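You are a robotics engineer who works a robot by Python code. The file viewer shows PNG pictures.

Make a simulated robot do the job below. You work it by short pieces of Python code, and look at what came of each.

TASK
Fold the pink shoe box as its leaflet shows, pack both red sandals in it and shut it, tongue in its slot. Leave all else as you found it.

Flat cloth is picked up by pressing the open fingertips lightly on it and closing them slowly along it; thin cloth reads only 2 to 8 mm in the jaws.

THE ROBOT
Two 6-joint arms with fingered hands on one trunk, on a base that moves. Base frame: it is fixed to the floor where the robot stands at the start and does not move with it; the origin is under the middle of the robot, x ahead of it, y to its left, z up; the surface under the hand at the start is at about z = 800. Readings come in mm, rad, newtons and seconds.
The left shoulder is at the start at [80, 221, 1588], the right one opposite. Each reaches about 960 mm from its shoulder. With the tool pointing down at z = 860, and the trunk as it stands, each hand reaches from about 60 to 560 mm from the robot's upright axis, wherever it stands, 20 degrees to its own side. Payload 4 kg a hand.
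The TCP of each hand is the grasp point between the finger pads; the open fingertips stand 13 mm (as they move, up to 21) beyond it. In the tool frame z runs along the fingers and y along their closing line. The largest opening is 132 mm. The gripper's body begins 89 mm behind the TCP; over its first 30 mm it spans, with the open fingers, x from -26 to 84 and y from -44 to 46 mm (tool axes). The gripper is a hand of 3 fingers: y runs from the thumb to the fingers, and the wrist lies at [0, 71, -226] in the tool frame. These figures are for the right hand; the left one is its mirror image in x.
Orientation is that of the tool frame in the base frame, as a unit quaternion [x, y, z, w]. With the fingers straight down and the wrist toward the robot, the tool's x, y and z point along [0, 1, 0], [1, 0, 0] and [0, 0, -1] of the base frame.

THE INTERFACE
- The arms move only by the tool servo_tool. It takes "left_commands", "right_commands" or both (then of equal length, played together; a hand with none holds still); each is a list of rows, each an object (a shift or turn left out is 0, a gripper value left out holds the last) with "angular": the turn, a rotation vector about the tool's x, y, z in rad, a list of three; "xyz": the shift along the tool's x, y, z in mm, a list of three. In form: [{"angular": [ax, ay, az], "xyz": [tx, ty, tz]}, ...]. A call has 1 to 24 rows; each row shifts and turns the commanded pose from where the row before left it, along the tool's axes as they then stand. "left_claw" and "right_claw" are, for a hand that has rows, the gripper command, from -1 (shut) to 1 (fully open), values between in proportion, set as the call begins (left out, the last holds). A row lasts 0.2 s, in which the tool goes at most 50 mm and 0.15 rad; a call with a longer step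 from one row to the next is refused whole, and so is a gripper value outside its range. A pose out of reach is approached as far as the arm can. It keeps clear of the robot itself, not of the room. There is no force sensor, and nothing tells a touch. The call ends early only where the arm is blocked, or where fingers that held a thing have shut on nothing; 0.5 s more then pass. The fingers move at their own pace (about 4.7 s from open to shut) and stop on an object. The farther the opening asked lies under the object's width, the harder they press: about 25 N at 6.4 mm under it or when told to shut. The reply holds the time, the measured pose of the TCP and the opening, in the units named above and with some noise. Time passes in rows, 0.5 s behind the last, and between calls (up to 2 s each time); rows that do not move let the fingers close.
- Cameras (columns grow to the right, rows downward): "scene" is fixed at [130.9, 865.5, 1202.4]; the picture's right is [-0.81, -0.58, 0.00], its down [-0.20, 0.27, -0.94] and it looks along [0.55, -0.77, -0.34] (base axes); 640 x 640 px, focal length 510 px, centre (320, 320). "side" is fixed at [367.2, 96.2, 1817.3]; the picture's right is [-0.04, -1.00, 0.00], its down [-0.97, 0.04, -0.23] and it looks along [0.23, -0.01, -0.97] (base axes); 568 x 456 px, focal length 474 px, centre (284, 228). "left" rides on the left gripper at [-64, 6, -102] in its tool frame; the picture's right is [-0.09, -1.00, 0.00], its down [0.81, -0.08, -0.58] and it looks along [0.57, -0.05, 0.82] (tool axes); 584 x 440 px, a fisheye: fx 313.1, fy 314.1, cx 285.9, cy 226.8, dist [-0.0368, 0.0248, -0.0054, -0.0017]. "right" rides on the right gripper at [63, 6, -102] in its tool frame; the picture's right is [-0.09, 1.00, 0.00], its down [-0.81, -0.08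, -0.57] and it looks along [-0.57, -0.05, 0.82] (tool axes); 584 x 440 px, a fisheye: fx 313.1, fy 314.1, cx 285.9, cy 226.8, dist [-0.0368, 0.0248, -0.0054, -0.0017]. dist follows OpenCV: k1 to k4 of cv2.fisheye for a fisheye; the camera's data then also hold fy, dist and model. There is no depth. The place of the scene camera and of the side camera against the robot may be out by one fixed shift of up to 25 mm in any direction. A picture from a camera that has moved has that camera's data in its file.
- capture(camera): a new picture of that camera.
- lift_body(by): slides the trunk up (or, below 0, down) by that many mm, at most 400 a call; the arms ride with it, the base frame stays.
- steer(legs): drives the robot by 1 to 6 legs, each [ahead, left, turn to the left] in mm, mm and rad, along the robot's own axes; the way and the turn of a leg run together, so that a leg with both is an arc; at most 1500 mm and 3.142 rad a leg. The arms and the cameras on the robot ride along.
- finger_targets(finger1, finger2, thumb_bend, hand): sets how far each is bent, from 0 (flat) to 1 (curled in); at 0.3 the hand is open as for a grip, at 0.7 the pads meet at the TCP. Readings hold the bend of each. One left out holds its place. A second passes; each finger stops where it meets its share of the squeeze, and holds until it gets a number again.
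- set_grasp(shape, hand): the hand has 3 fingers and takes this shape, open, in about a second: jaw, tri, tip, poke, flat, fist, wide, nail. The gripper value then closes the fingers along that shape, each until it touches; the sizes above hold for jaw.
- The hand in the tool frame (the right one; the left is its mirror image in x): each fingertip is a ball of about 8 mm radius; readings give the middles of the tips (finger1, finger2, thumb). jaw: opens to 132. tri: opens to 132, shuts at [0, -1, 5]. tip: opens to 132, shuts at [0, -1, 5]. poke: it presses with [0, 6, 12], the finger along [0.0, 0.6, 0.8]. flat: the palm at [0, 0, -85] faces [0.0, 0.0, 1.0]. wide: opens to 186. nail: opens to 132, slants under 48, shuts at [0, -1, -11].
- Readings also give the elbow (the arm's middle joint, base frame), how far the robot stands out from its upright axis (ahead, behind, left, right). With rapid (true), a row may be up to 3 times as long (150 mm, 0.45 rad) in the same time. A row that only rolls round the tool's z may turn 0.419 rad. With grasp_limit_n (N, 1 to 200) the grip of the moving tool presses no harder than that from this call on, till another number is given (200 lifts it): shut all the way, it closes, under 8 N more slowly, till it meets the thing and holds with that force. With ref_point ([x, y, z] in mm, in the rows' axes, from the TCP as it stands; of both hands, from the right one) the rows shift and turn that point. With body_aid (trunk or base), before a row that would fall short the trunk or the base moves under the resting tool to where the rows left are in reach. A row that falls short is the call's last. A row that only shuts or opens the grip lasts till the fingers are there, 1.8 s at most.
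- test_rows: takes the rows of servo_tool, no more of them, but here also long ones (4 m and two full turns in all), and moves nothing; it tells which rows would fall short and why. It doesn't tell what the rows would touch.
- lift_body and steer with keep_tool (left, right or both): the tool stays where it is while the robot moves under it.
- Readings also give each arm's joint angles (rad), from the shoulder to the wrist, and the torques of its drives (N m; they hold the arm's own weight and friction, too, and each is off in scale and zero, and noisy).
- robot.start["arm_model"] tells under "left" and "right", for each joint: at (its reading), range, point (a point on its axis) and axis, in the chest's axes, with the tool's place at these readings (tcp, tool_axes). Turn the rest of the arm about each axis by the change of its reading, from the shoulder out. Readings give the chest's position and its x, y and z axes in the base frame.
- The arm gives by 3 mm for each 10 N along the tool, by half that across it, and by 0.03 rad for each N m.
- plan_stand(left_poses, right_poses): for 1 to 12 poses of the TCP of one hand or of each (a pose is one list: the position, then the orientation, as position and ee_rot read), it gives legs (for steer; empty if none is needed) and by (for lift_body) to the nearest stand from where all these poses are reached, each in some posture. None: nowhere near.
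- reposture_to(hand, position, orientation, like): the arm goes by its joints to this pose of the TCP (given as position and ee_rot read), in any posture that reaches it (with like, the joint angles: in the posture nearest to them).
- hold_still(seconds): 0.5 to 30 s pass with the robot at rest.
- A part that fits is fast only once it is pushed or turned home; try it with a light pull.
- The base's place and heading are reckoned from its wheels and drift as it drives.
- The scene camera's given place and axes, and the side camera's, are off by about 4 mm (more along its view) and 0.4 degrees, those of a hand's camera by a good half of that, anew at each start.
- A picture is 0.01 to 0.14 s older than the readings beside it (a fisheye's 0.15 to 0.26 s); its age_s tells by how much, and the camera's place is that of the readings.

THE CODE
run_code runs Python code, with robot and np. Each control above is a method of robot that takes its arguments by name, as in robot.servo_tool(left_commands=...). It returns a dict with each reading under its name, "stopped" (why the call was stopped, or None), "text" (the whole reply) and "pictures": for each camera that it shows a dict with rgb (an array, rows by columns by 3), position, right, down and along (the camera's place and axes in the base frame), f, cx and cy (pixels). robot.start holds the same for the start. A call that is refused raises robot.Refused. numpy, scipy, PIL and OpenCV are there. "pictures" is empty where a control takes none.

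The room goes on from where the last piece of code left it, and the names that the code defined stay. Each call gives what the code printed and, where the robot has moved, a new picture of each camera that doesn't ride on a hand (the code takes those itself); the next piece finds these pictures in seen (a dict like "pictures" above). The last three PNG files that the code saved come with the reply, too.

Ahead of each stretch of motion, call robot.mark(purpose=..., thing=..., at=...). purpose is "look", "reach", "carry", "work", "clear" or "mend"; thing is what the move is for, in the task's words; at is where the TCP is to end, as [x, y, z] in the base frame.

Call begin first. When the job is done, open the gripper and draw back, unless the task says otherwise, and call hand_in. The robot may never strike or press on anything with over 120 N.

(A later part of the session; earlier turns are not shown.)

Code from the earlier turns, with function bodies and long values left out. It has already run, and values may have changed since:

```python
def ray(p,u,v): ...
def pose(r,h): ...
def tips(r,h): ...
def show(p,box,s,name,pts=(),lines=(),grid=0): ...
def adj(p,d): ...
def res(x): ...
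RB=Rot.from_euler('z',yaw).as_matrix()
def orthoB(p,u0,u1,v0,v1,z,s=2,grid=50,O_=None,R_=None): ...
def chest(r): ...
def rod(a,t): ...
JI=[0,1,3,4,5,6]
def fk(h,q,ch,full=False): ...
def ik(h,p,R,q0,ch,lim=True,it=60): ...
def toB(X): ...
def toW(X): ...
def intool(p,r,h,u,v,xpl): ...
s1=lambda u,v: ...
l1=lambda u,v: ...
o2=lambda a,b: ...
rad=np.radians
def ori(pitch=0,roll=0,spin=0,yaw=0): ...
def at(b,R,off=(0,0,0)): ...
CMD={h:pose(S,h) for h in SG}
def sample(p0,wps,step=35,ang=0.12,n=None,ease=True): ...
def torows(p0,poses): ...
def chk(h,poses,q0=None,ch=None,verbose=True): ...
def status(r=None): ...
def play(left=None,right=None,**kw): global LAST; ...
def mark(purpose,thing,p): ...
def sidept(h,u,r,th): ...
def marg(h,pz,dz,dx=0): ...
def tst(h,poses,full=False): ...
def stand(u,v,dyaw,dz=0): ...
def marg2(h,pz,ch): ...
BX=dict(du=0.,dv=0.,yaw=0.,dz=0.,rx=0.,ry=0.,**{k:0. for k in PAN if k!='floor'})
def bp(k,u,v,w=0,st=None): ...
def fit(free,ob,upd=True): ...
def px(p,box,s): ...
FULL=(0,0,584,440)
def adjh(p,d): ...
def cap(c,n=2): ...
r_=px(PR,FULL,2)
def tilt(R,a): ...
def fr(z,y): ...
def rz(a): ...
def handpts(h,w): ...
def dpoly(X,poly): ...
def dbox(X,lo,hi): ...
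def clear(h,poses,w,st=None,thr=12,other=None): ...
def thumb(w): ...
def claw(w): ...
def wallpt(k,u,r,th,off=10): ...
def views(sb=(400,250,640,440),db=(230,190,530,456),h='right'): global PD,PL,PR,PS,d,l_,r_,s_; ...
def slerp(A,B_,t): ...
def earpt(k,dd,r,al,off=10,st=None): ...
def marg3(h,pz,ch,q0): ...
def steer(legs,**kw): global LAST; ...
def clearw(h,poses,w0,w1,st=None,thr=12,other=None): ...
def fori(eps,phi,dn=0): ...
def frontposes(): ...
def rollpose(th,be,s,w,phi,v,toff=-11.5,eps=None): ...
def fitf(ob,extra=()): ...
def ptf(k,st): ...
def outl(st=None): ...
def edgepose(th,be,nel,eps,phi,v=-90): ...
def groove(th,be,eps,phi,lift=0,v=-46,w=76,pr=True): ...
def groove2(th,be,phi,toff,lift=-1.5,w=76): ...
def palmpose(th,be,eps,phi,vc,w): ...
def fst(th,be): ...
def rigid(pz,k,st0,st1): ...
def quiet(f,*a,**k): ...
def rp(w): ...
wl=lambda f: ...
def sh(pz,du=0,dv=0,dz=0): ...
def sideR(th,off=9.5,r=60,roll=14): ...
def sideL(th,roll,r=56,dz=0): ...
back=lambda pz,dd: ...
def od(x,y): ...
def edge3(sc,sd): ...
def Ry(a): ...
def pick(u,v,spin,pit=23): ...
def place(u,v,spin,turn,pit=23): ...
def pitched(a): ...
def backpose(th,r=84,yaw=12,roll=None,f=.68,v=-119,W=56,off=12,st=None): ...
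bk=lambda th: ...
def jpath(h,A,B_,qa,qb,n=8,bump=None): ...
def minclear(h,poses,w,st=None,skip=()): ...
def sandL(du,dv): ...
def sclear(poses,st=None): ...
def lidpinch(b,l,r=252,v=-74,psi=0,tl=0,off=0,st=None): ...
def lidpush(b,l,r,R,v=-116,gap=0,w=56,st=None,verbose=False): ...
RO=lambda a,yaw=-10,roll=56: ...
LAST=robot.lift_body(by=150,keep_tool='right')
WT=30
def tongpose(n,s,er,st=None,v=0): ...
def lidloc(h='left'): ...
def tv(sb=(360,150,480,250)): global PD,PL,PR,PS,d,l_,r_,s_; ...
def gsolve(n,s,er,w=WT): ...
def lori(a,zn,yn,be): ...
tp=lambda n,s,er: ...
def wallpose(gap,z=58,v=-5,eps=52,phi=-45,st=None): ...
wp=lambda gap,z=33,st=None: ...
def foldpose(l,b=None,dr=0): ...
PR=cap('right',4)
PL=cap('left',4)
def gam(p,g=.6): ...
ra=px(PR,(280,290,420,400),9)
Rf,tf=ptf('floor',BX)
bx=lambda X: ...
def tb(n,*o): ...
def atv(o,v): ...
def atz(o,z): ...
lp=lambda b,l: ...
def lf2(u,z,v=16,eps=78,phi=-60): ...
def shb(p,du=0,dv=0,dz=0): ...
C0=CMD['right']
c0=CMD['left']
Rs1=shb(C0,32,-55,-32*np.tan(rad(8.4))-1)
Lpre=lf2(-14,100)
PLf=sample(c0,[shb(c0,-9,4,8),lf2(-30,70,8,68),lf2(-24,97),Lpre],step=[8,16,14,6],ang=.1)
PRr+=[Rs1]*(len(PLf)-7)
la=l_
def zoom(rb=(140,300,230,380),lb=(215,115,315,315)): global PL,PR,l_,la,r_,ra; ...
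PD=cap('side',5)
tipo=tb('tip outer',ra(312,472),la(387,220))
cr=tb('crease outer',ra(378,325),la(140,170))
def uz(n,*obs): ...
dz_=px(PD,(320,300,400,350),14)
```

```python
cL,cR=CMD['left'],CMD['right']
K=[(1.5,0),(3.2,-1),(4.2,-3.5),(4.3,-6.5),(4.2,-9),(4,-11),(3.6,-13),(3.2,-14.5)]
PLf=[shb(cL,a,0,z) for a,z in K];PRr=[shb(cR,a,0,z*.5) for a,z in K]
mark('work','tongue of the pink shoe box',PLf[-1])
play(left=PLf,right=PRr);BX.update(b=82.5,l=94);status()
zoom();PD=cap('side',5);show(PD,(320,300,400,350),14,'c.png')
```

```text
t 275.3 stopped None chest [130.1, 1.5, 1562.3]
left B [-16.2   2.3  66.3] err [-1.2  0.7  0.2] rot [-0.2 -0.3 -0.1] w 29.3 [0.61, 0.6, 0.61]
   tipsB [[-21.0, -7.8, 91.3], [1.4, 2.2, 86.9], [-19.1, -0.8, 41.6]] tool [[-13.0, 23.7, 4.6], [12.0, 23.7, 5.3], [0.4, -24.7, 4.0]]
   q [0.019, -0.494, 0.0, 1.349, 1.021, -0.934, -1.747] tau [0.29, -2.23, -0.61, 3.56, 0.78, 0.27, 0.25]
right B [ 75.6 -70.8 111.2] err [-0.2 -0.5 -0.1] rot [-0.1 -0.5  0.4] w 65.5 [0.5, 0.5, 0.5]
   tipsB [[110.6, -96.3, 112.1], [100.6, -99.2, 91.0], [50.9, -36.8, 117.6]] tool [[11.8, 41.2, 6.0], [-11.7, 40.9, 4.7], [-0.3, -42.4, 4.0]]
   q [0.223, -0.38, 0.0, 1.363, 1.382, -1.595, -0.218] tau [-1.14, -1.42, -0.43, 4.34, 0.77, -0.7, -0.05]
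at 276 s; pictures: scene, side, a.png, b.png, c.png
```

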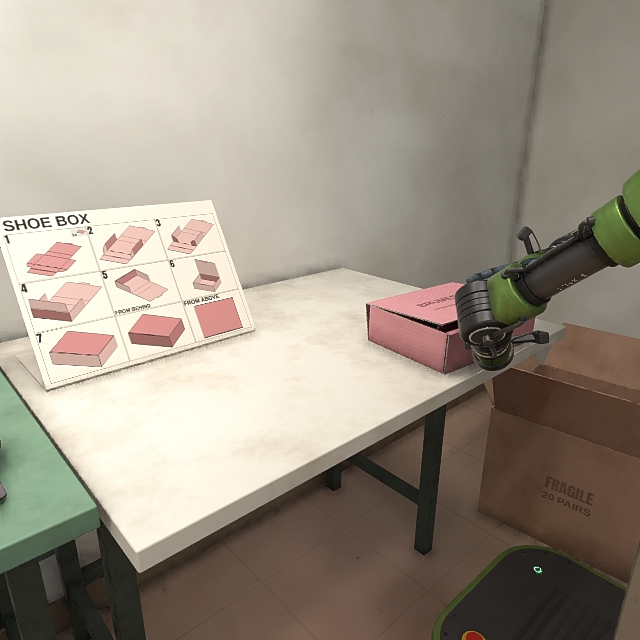

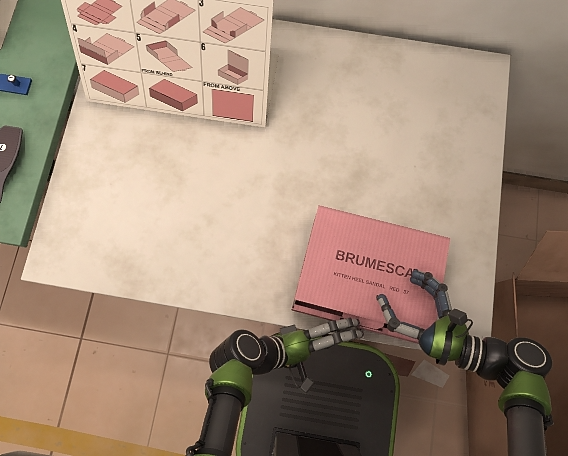

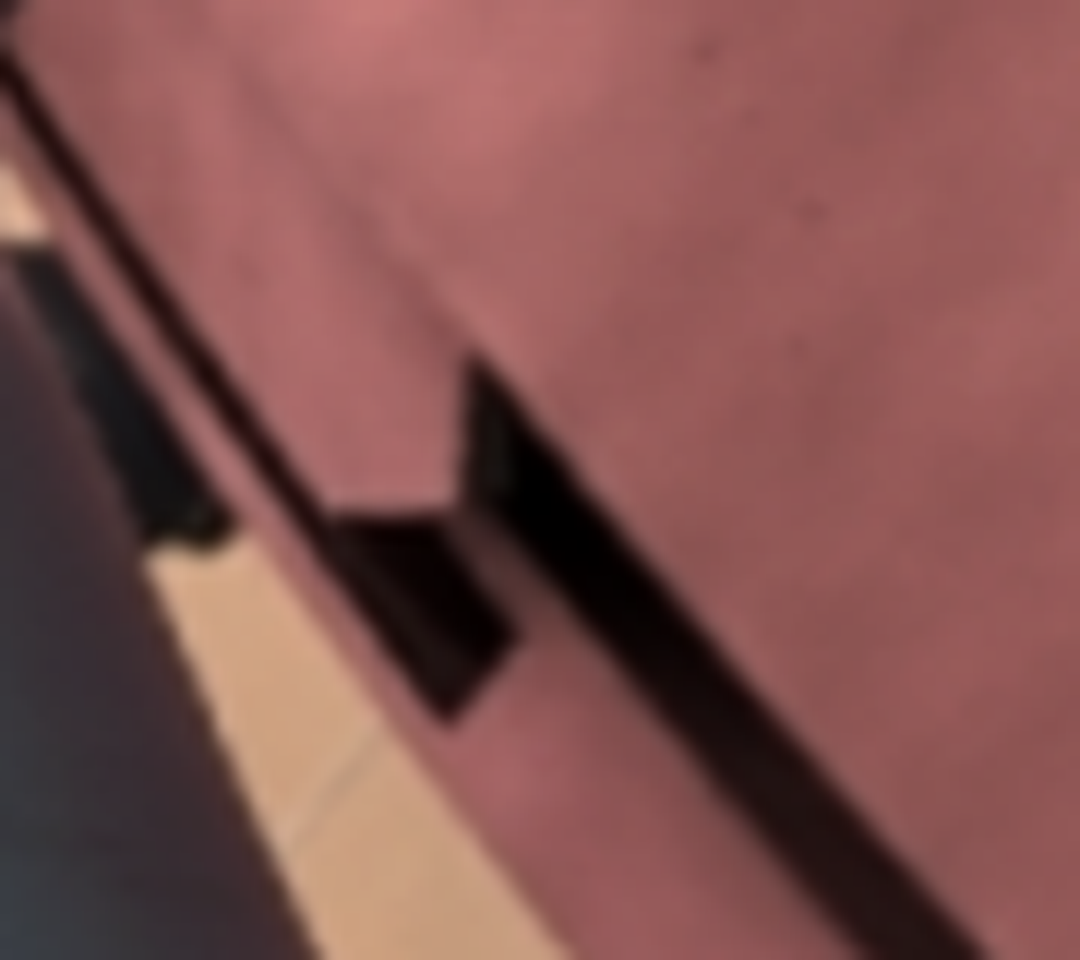

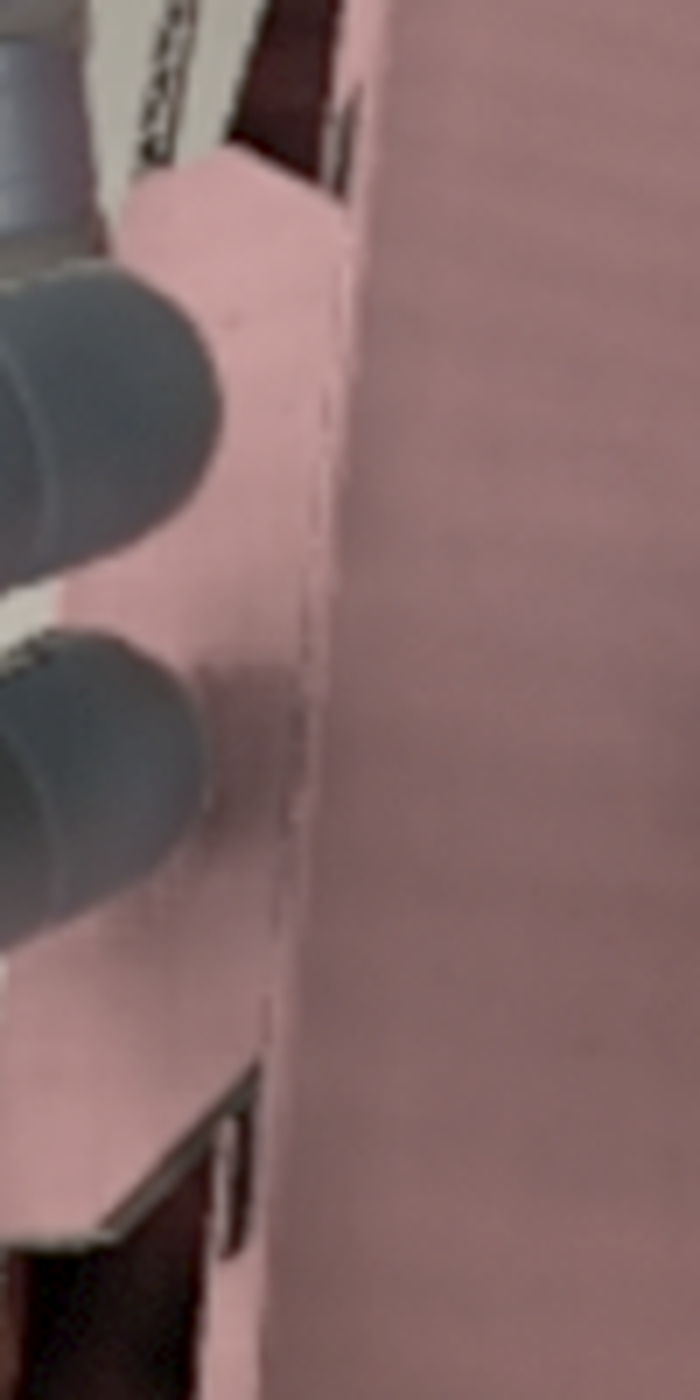

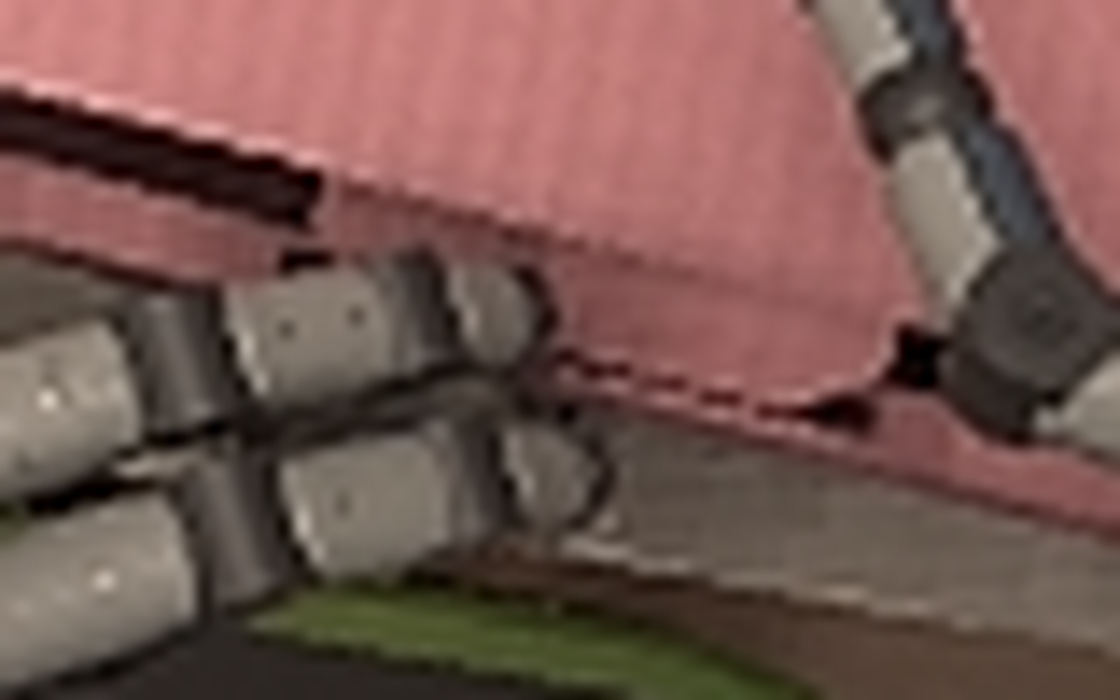

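```python
cr=tb('crease outer',ra(470,345),la(133,178))
cL,cR=CMD['left'],CMD['right']
PLf=[shb(cL,-.8,0,-1.8),shb(cL,-1.8,0,-3.3),shb(cL,-4,0,-3.3),shb(cL,-9,0,-1),shb(cL,-15,0,3),shb(cL,-19,0,8),shb(cL,-21,0,13),shb(cL,-22,0,16)]
PRr=[shb(cR,-8.5*s,0,-7.5*s) for s in np.linspace(0,1,9)[1:]]
mark('work','lid of the pink shoe box',PRr[-1])
play(left=PLf,right=PRr);BX.update(b=88,l=92);status()
zoom(lb=(230,100,350,320));show(gam(PL),FULL,2,'c.png')
```

```text
crease outer [ 11.4 -38.3  88.2] [1.6, 1.6]
t 277.7 stopped None chest [130.4, 1.5, 1562.4]
left B [-37.6   4.1  83.4] err [-0.7  0.6  1.3] rot [-0.  -0.1  0.1] w 29.3 [0.61, 0.61, 0.61]
   tipsB [[-42.3, -6.1, 108.4], [-21.1, 4.0, 102.8], [-40.6, 1.0, 58.7]] tool [[-13.0, 23.7, 4.6], [11.1, 22.4, 4.9], [0.4, -24.7, 4.0]]
   q [0.059, -0.569, 0.0, 1.443, 0.991, -0.972, -1.744] tau [-0.26, -4.77, -0.17, 3.96, 0.79, -0.24, -0.04]
right B [ 70.4 -71.5 108.7] err [ 3.1 -1.8  4.9] rot [-0.4 -1.9  0.5] w 65.9 [0.5, 0.5, 0.5]
   tipsB [[105.5, -96.8, 110.6], [96.9, -100.1, 88.6], [45.5, -37.4, 114.4]] tool [[11.8, 41.2, 6.0], [-12.0, 41.9, 5.4], [-0.3, -42.4, 4.0]]
   q [0.229, -0.386, 0.0, 1.349, 1.379, -1.592, -0.262] tau [-1.98, -11.13, -0.41, -2.58, -3.32, 0.04, 1.46]
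at 278 s; pictures: scene, side, a.png, b.png, c.png
```

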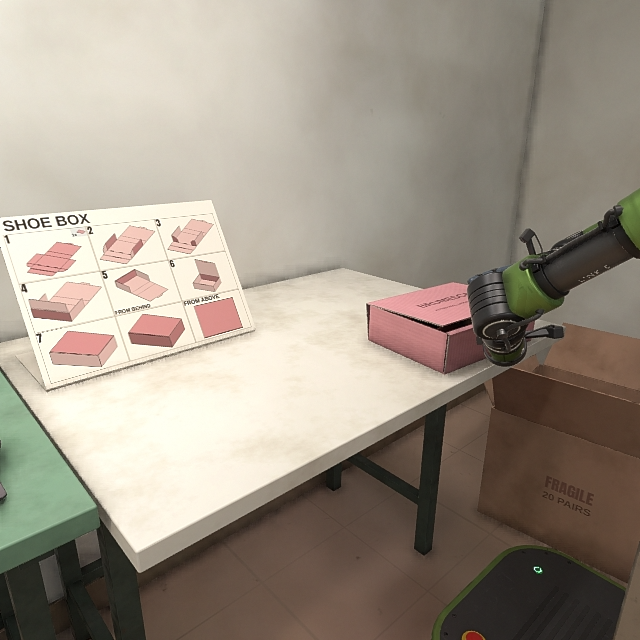

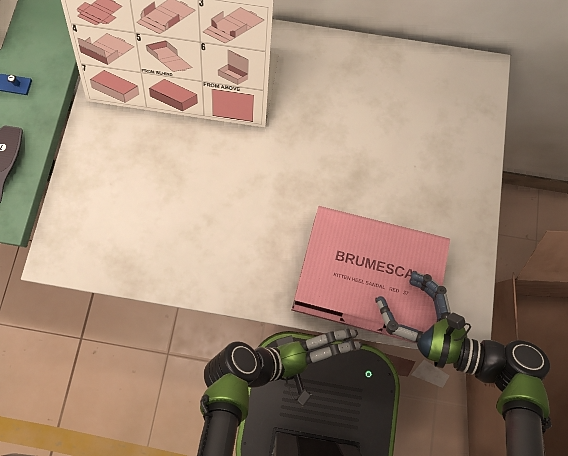

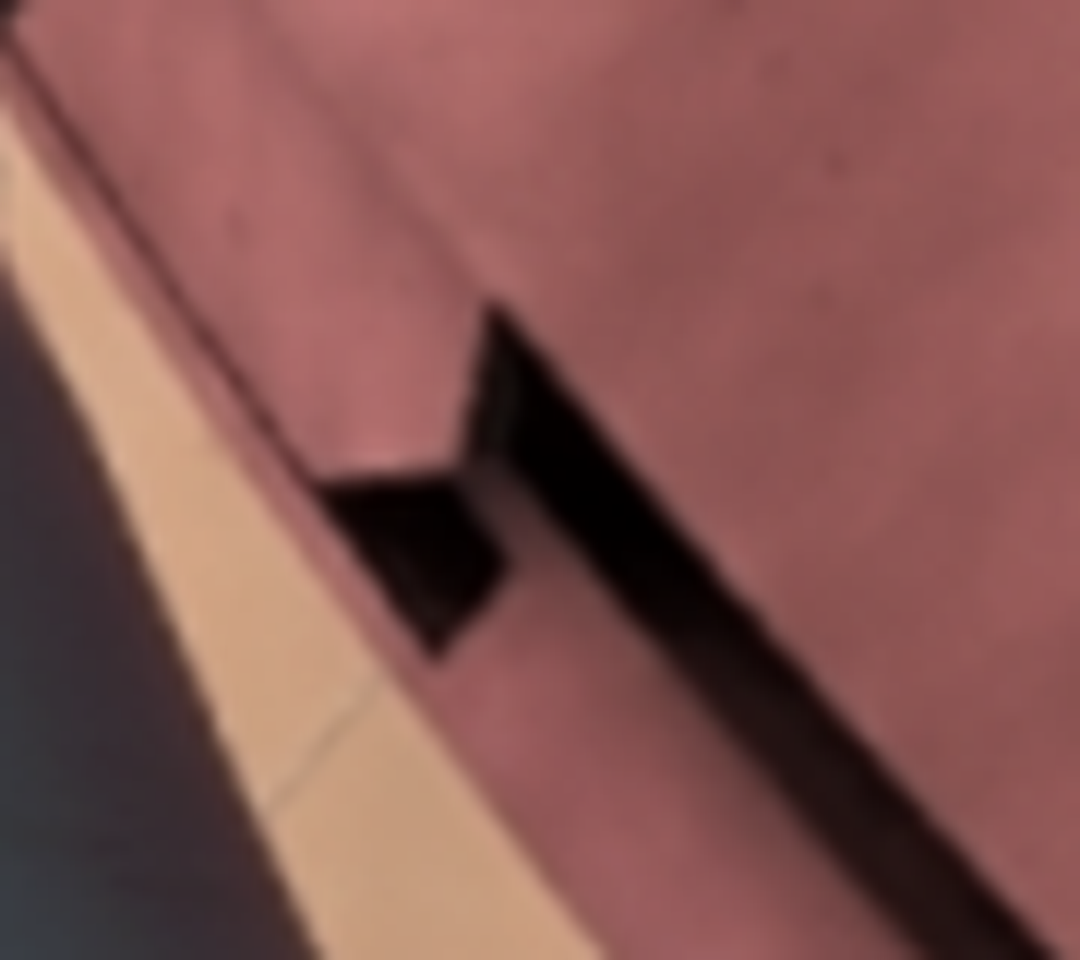

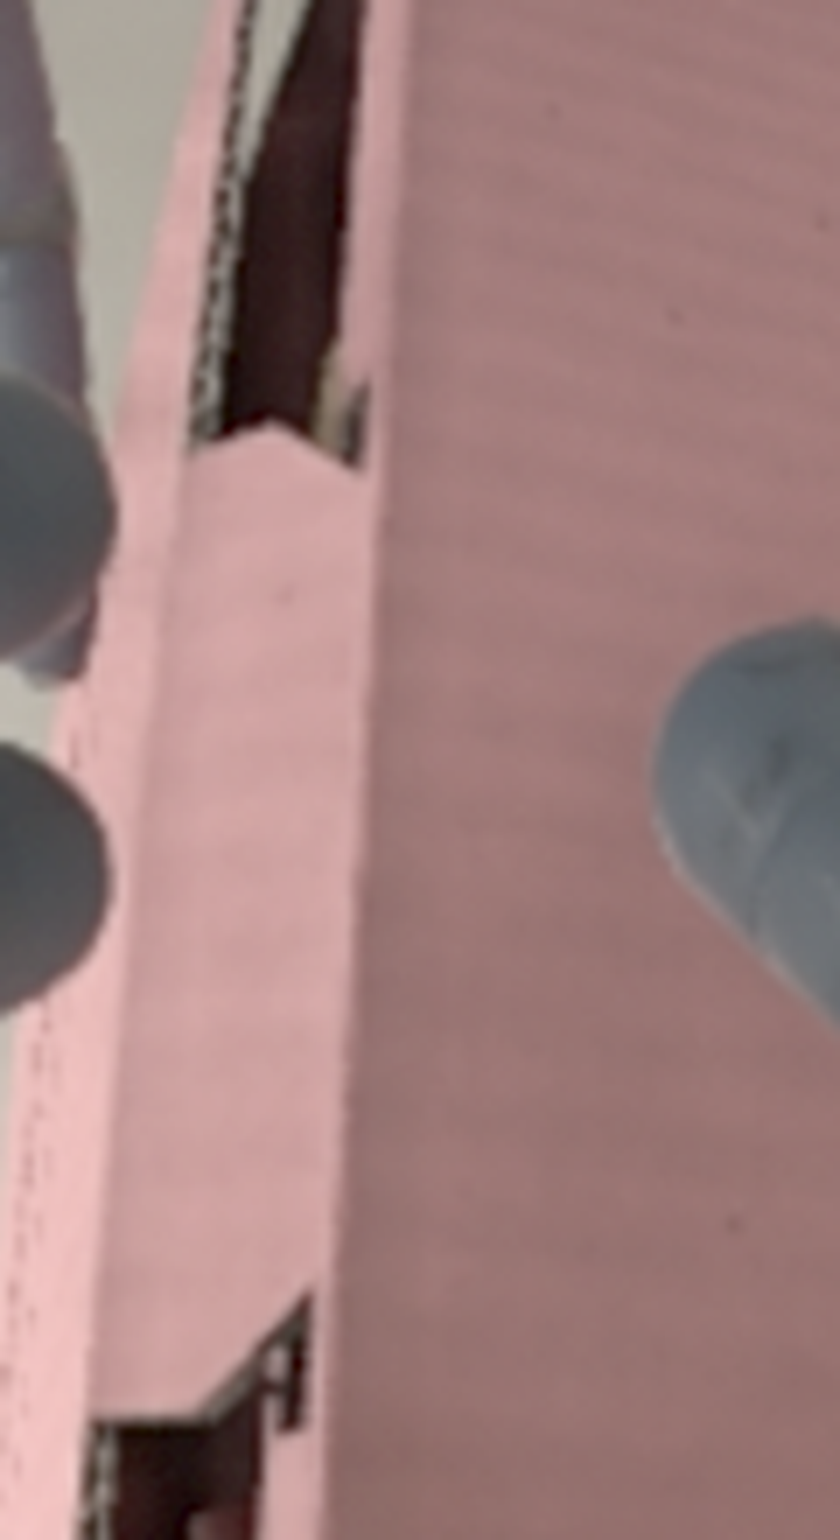

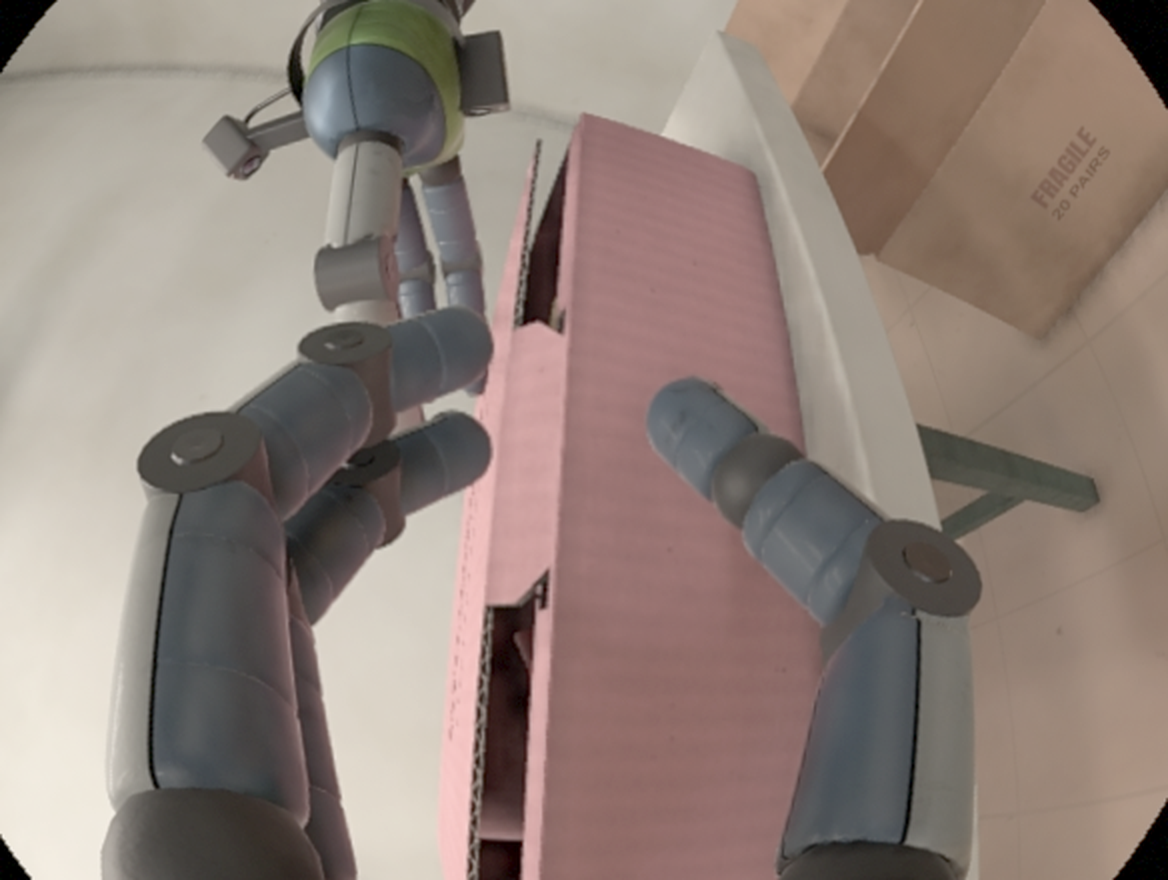

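```python
def force(h,t0,t1,pt=None):
    q=np.array(LAST[h+'_joint angles']);pc,Rc,Ps,As=fk(h,q,chest(LAST),True);pt=tips(LAST,h)[1] if pt is None else pt
    J=np.cross(As,pt-Ps)/1000;dt=(np.array(t1)-np.array(t0))[JI];w=np.array([1,.6,.7,1.5,2,2.5])
    F=np.linalg.lstsq(J*w[:,None],dt*w,rcond=None)[0];print(h,'F',(F@RB@Rf).round(1),'res',(J@F-dt).round(2))
TR0=[-1.14,-1.42,-0.43,4.34,0.77,-0.7,-0.05]
force('right',TR0,LAST['right_joint torques'])
uz('crease',ra(492,297),la(188,452));uz('shoulder',ra(460,470),la(270,420));uz('slot front',ra(437,662),la(372,370))
print('slot rear',atz(ra(510,565),74),'wall front',atz(ra(380,680),72),'wall rear',atz(ra(600,590),73))
PS=cap('scene',4);show(PS,(350,270,470,380),9,'a.png');show(gam(PL),FULL,2,'c.png',[],outl())
PD=cap('side',5);show(PD,(280,190,460,360),6,'b.png',[],outl())
```

```text
right F [ -8.9  -3.8 -13.6] res [ 0.4  0.8 -0.4  0.8 -0.3  0.6]
crease [10.2 86.8]
shoulder [ 3.4 81.3]
slot front [-4.4 74.8]
slot rear [  0.5 -41.9  74. ] wall front [ -8. -40.  72.] wall rear [  2.6 -45.1  73. ]
at 278 s; pictures: a.png, c.png, b.png
```

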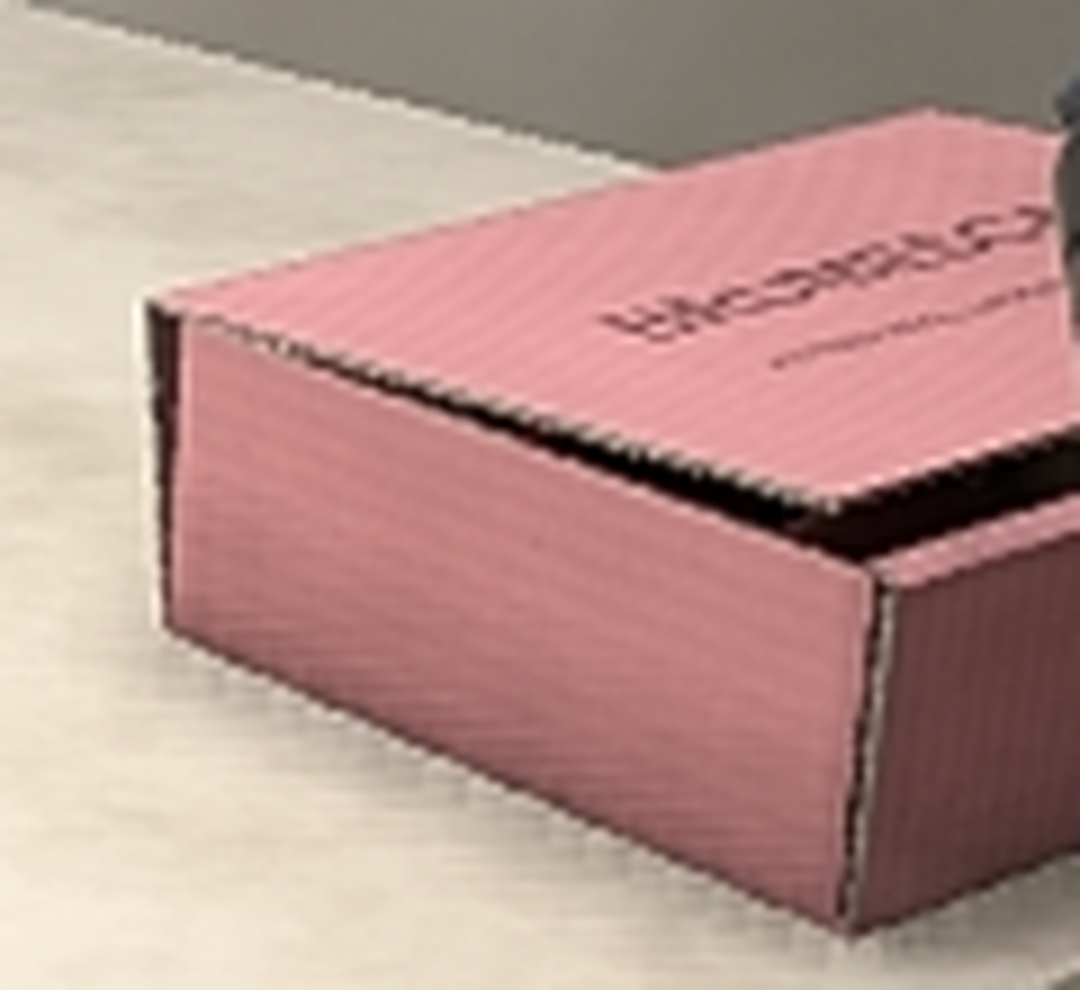

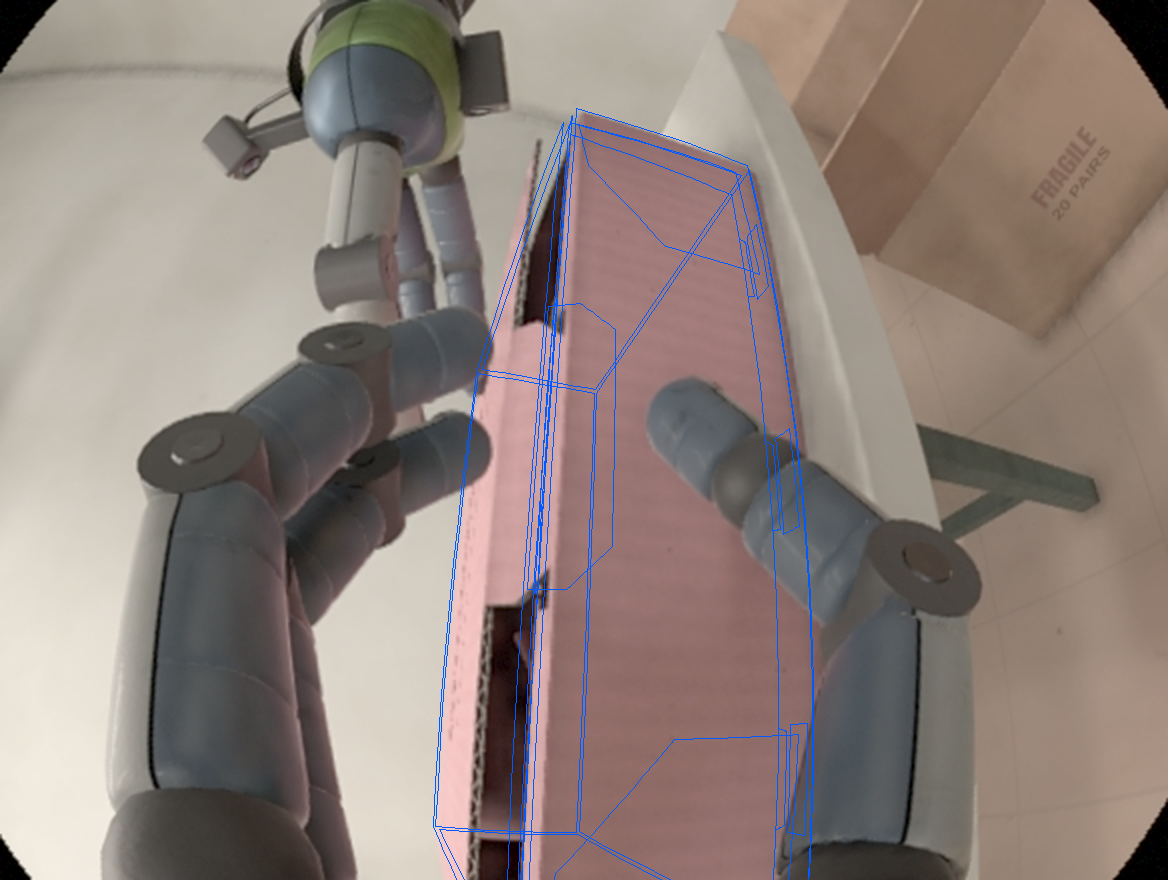

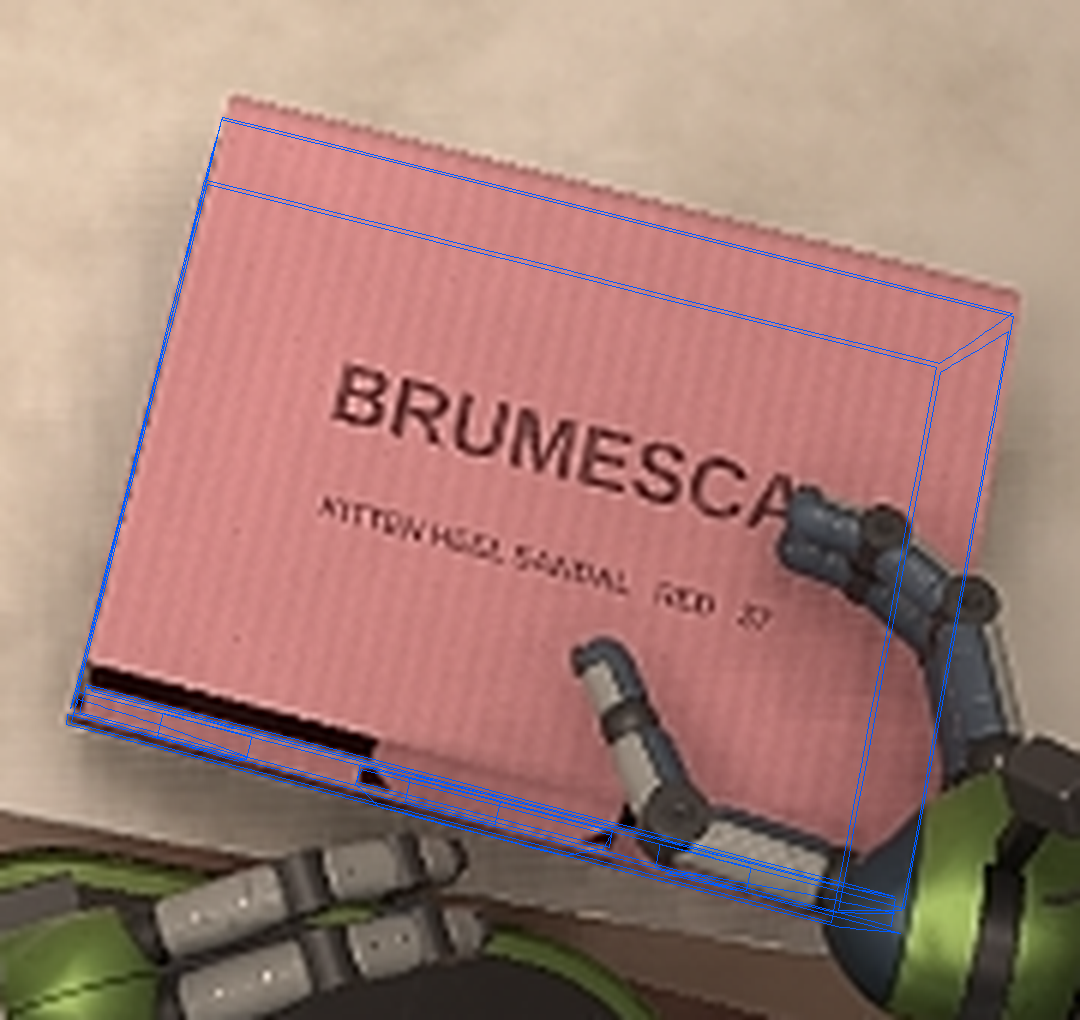

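```python
BX.update(b=82,l=94.5,g=43)
cL,cR=CMD['left'],CMD['right']
Lw=lf2(-12.3,65,v=4)
PLf=sample(cL,[lf2(-20,72,v=7),Lw],step=[12,4])
clear('left',PLf,WT,thr=14,other=([cR],66))
PRr=[cR]*len(PLf)+[shb(cR,a,0,z) for a,z in[(-.8,1.2),(-2,2.3),(-3.5,3.2),(-5,3.9),(-6.5,4.4),(-8,4.7)]]
mark('mend','tongue of the pink shoe box',PRr[-1])
play(left=PLf,right=PRr);status()
force('right',TR0,LAST['right_joint torques'])
zoom(lb=(150,110,270,330));show(gam(PL),FULL,2,'c.png')
```

```text
left {'table': (10.6, 6, 'th2'), 'f': (-1.8, 6, 'f22'), 't': (4.4, 6, 'f22'), 'i': (9.4, 6, 'f22'), 'g': (3.4, 6, 'f22'), 'other': (50.7, 0, 'f22')}
t 280.7 stopped None chest [130.1, 1.2, 1562.2]
left B [-30.4 -10.5  44.7] err [-0.4 -1.4  1.1] rot [-0.  -0.3 -0.1] w 29.3 [0.61, 0.61, 0.61]
   tipsB [[-35.2, -20.7, 69.7], [-13.5, -10.2, 65.0], [-33.3, -13.6, 20.0]] tool [[-13.0, 23.7, 4.6], [11.5, 23.3, 4.6], [0.4, -24.7, 4.0]]
   q [-0.119, -0.469, 0.0, 1.243, 1.134, -0.808, -1.778] tau [0.17, -2.44, -0.4, 3.03, 0.58, -0.35, -0.06]
right B [ 60.4 -71.  109.5] err [ 1. -2.  1.] rot [-0.1 -0.3  0.4] w 64.3 [0.5, 0.51, 0.5]
   tipsB [[95.4, -96.5, 110.3], [83.4, -97.2, 88.4], [35.7, -36.9, 116.1]] tool [[11.8, 41.2, 6.0], [-13.0, 38.3, 5.1], [-0.3, -42.4, 4.0]]
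   q [0.239, -0.414, 0.0, 1.372, 1.375, -1.602, -0.239] tau [-1.16, -1.46, -0.57, 3.56, 0.76, -0.79, 0.01]
right F [-0.1  0.5 -0.6] res [-0.1 -0.2  0.5 -0.1  0.1  0. ]
at 281 s; pictures: scene, side, a.png, b.png, c.png
```

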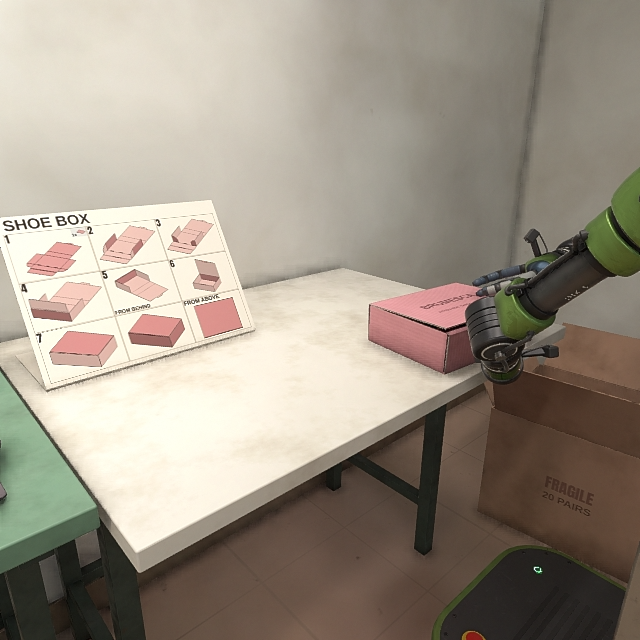

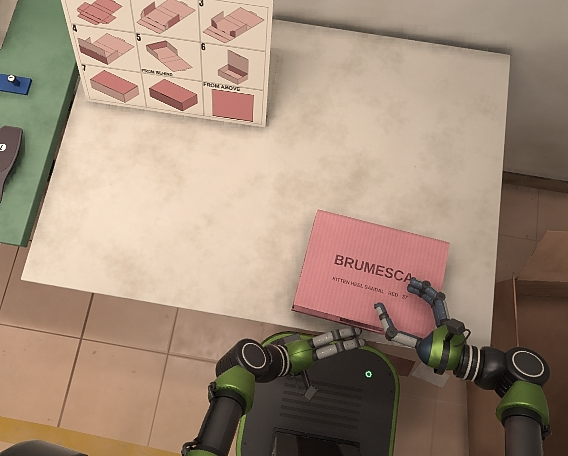

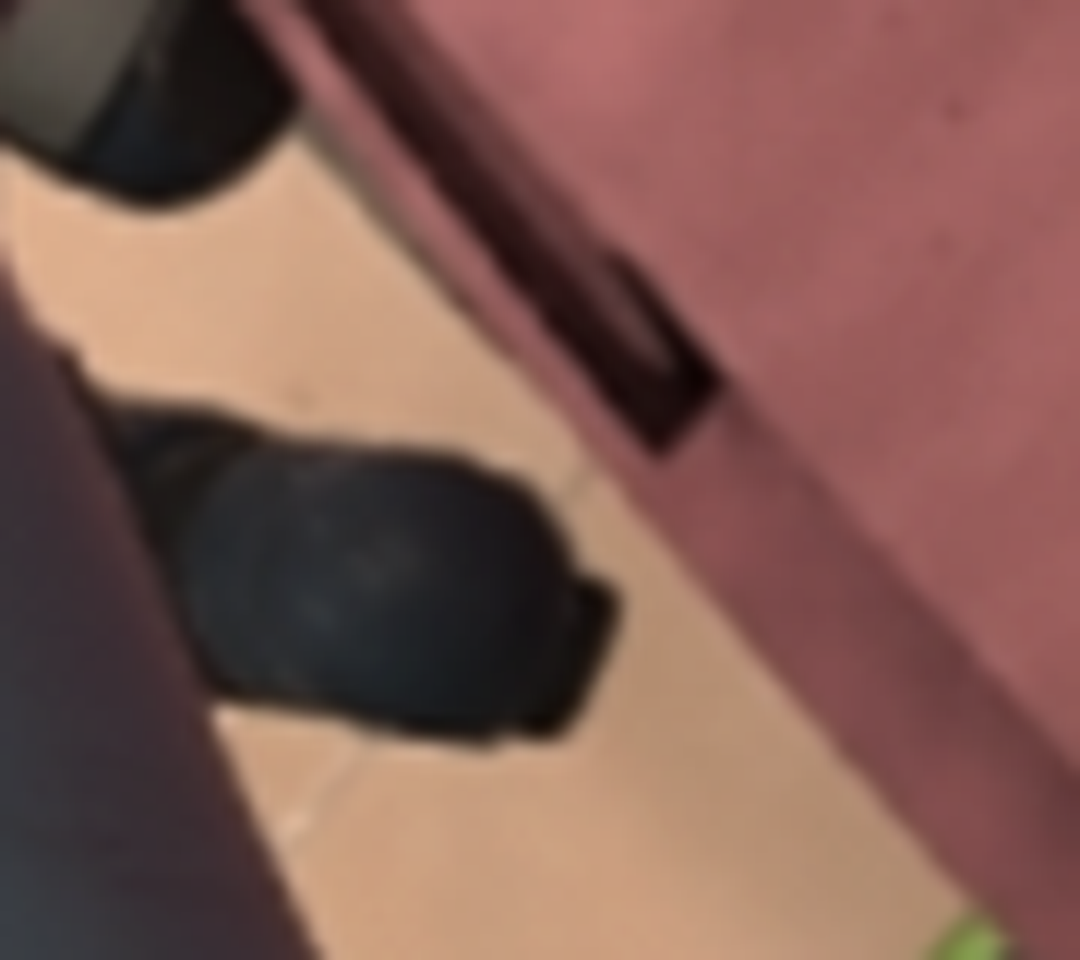

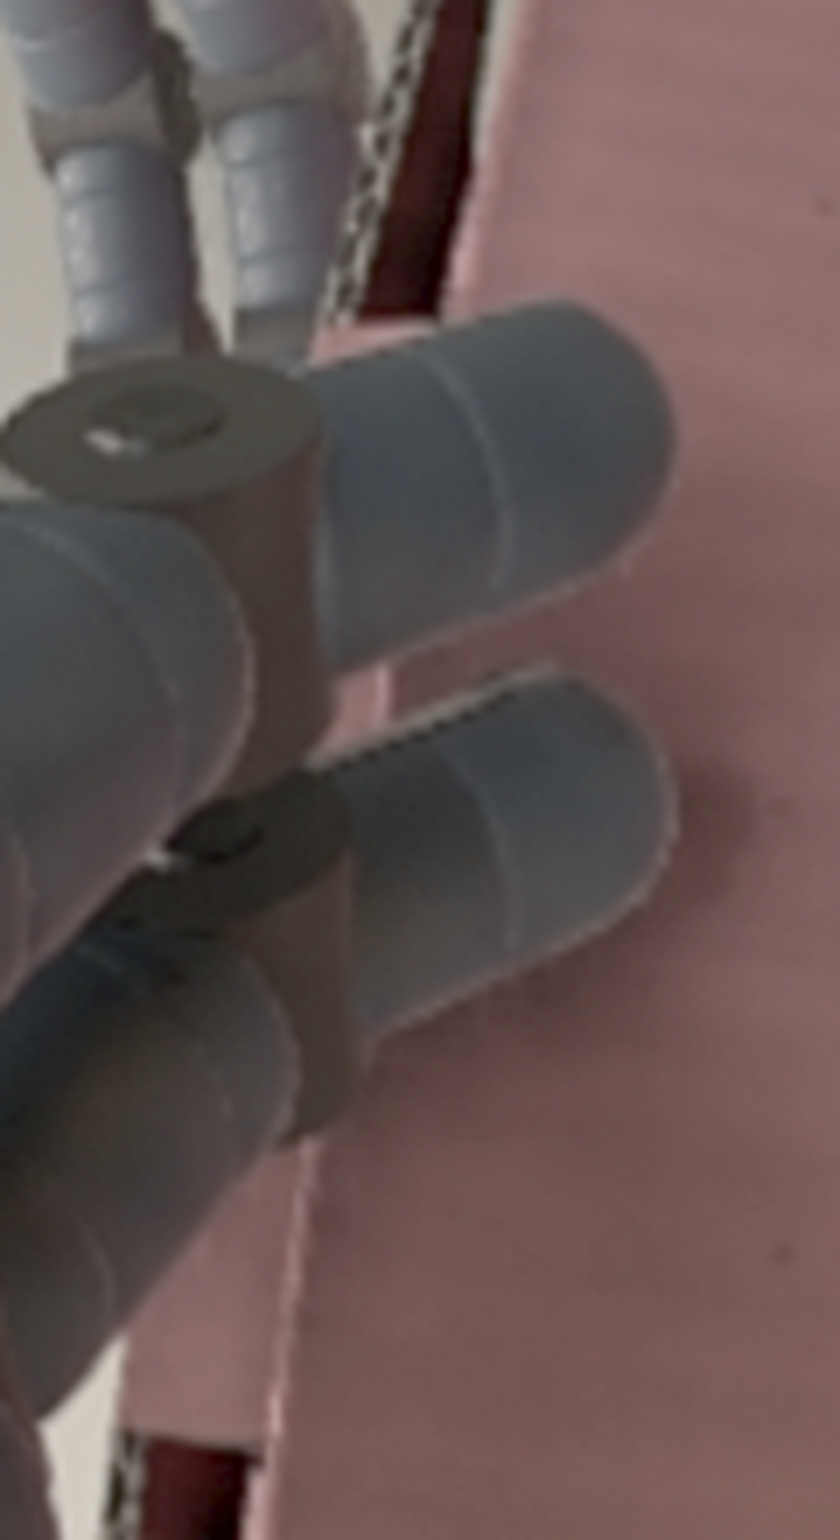

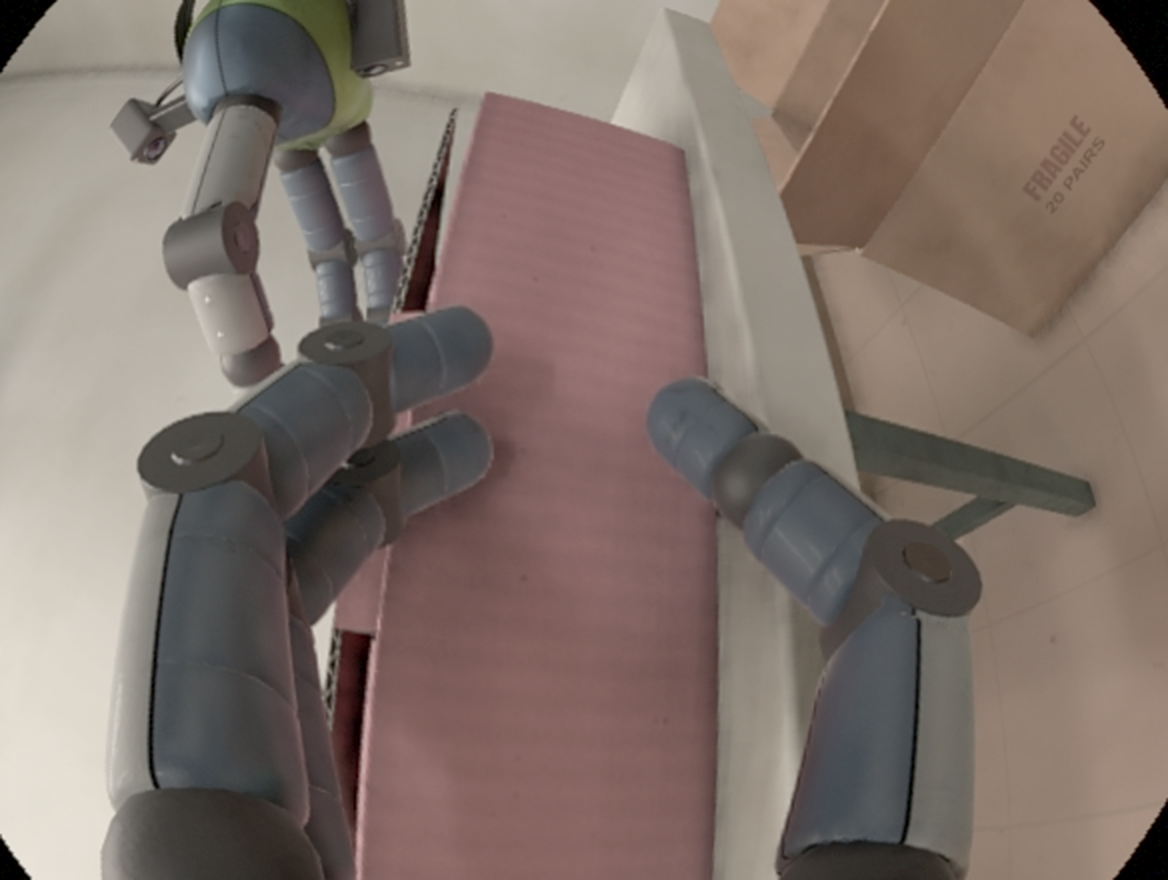

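```python
cR=CMD['right']
PRr=[shb(cR,a,0,z) for a,z in[(-.3,-1.5),(-.8,-3.3),(-1.2,-5),(-1.4,-6.2),(-1.5,-7)]]
mark('work','lid of the pink shoe box',PRr[-1])
play(right=PRr);BX.update(b=89.5,l=90.5,g=80);status()
force('right',TR0,LAST['right_joint torques'])
zoom(lb=(150,110,270,330));show(gam(PL),FULL,2,'c.png');PS=cap('scene',4);show(PS,(350,270,470,380),9,'b.png')
```

```text
t 282.3 stopped None chest [129.4, 1.1, 1562.5]
left B [-30.9 -10.5  44.5] err [-1.  -1.3  0.9] rot [-0.  -0.3 -0.1] w 29.3 [0.61, 0.61, 0.61]
   tipsB [[-35.7, -20.6, 69.5], [-14.1, -10.1, 64.8], [-33.9, -13.5, 19.8]] tool [[-13.0, 23.7, 4.6], [11.5, 23.3, 4.6], [0.4, -24.7, 4.0]]
   q [-0.119, -0.468, 0.0, 1.239, 1.136, -0.808, -1.78] tau [0.42, -2.77, -0.03, 3.74, 0.53, -0.33, -0.04]
right B [ 58.9 -71.5 105.1] err [ 1.  -2.7  3.6] rot [-0.3 -1.   0.4] w 64.2 [0.5, 0.52, 0.5]
   tipsB [[93.8, -97.0, 106.4], [82.5, -97.2, 85.7], [34.1, -37.4, 111.2]] tool [[11.8, 41.2, 6.0], [-11.6, 37.8, 5.4], [-0.3, -42.4, 4.0]]
   q [0.241, -0.407, 0.0, 1.349, 1.372, -1.597, -0.269] tau [-1.23, -4.05, -0.59, 1.36, -1.59, 1.1, 0.82]
right F [  1.4  -0.5 -12. ] res [ 0.5  0.9 -0.7  0.6 -0.3  0.4]
at 282 s; pictures: scene, side, a.png, c.png, b.png
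```

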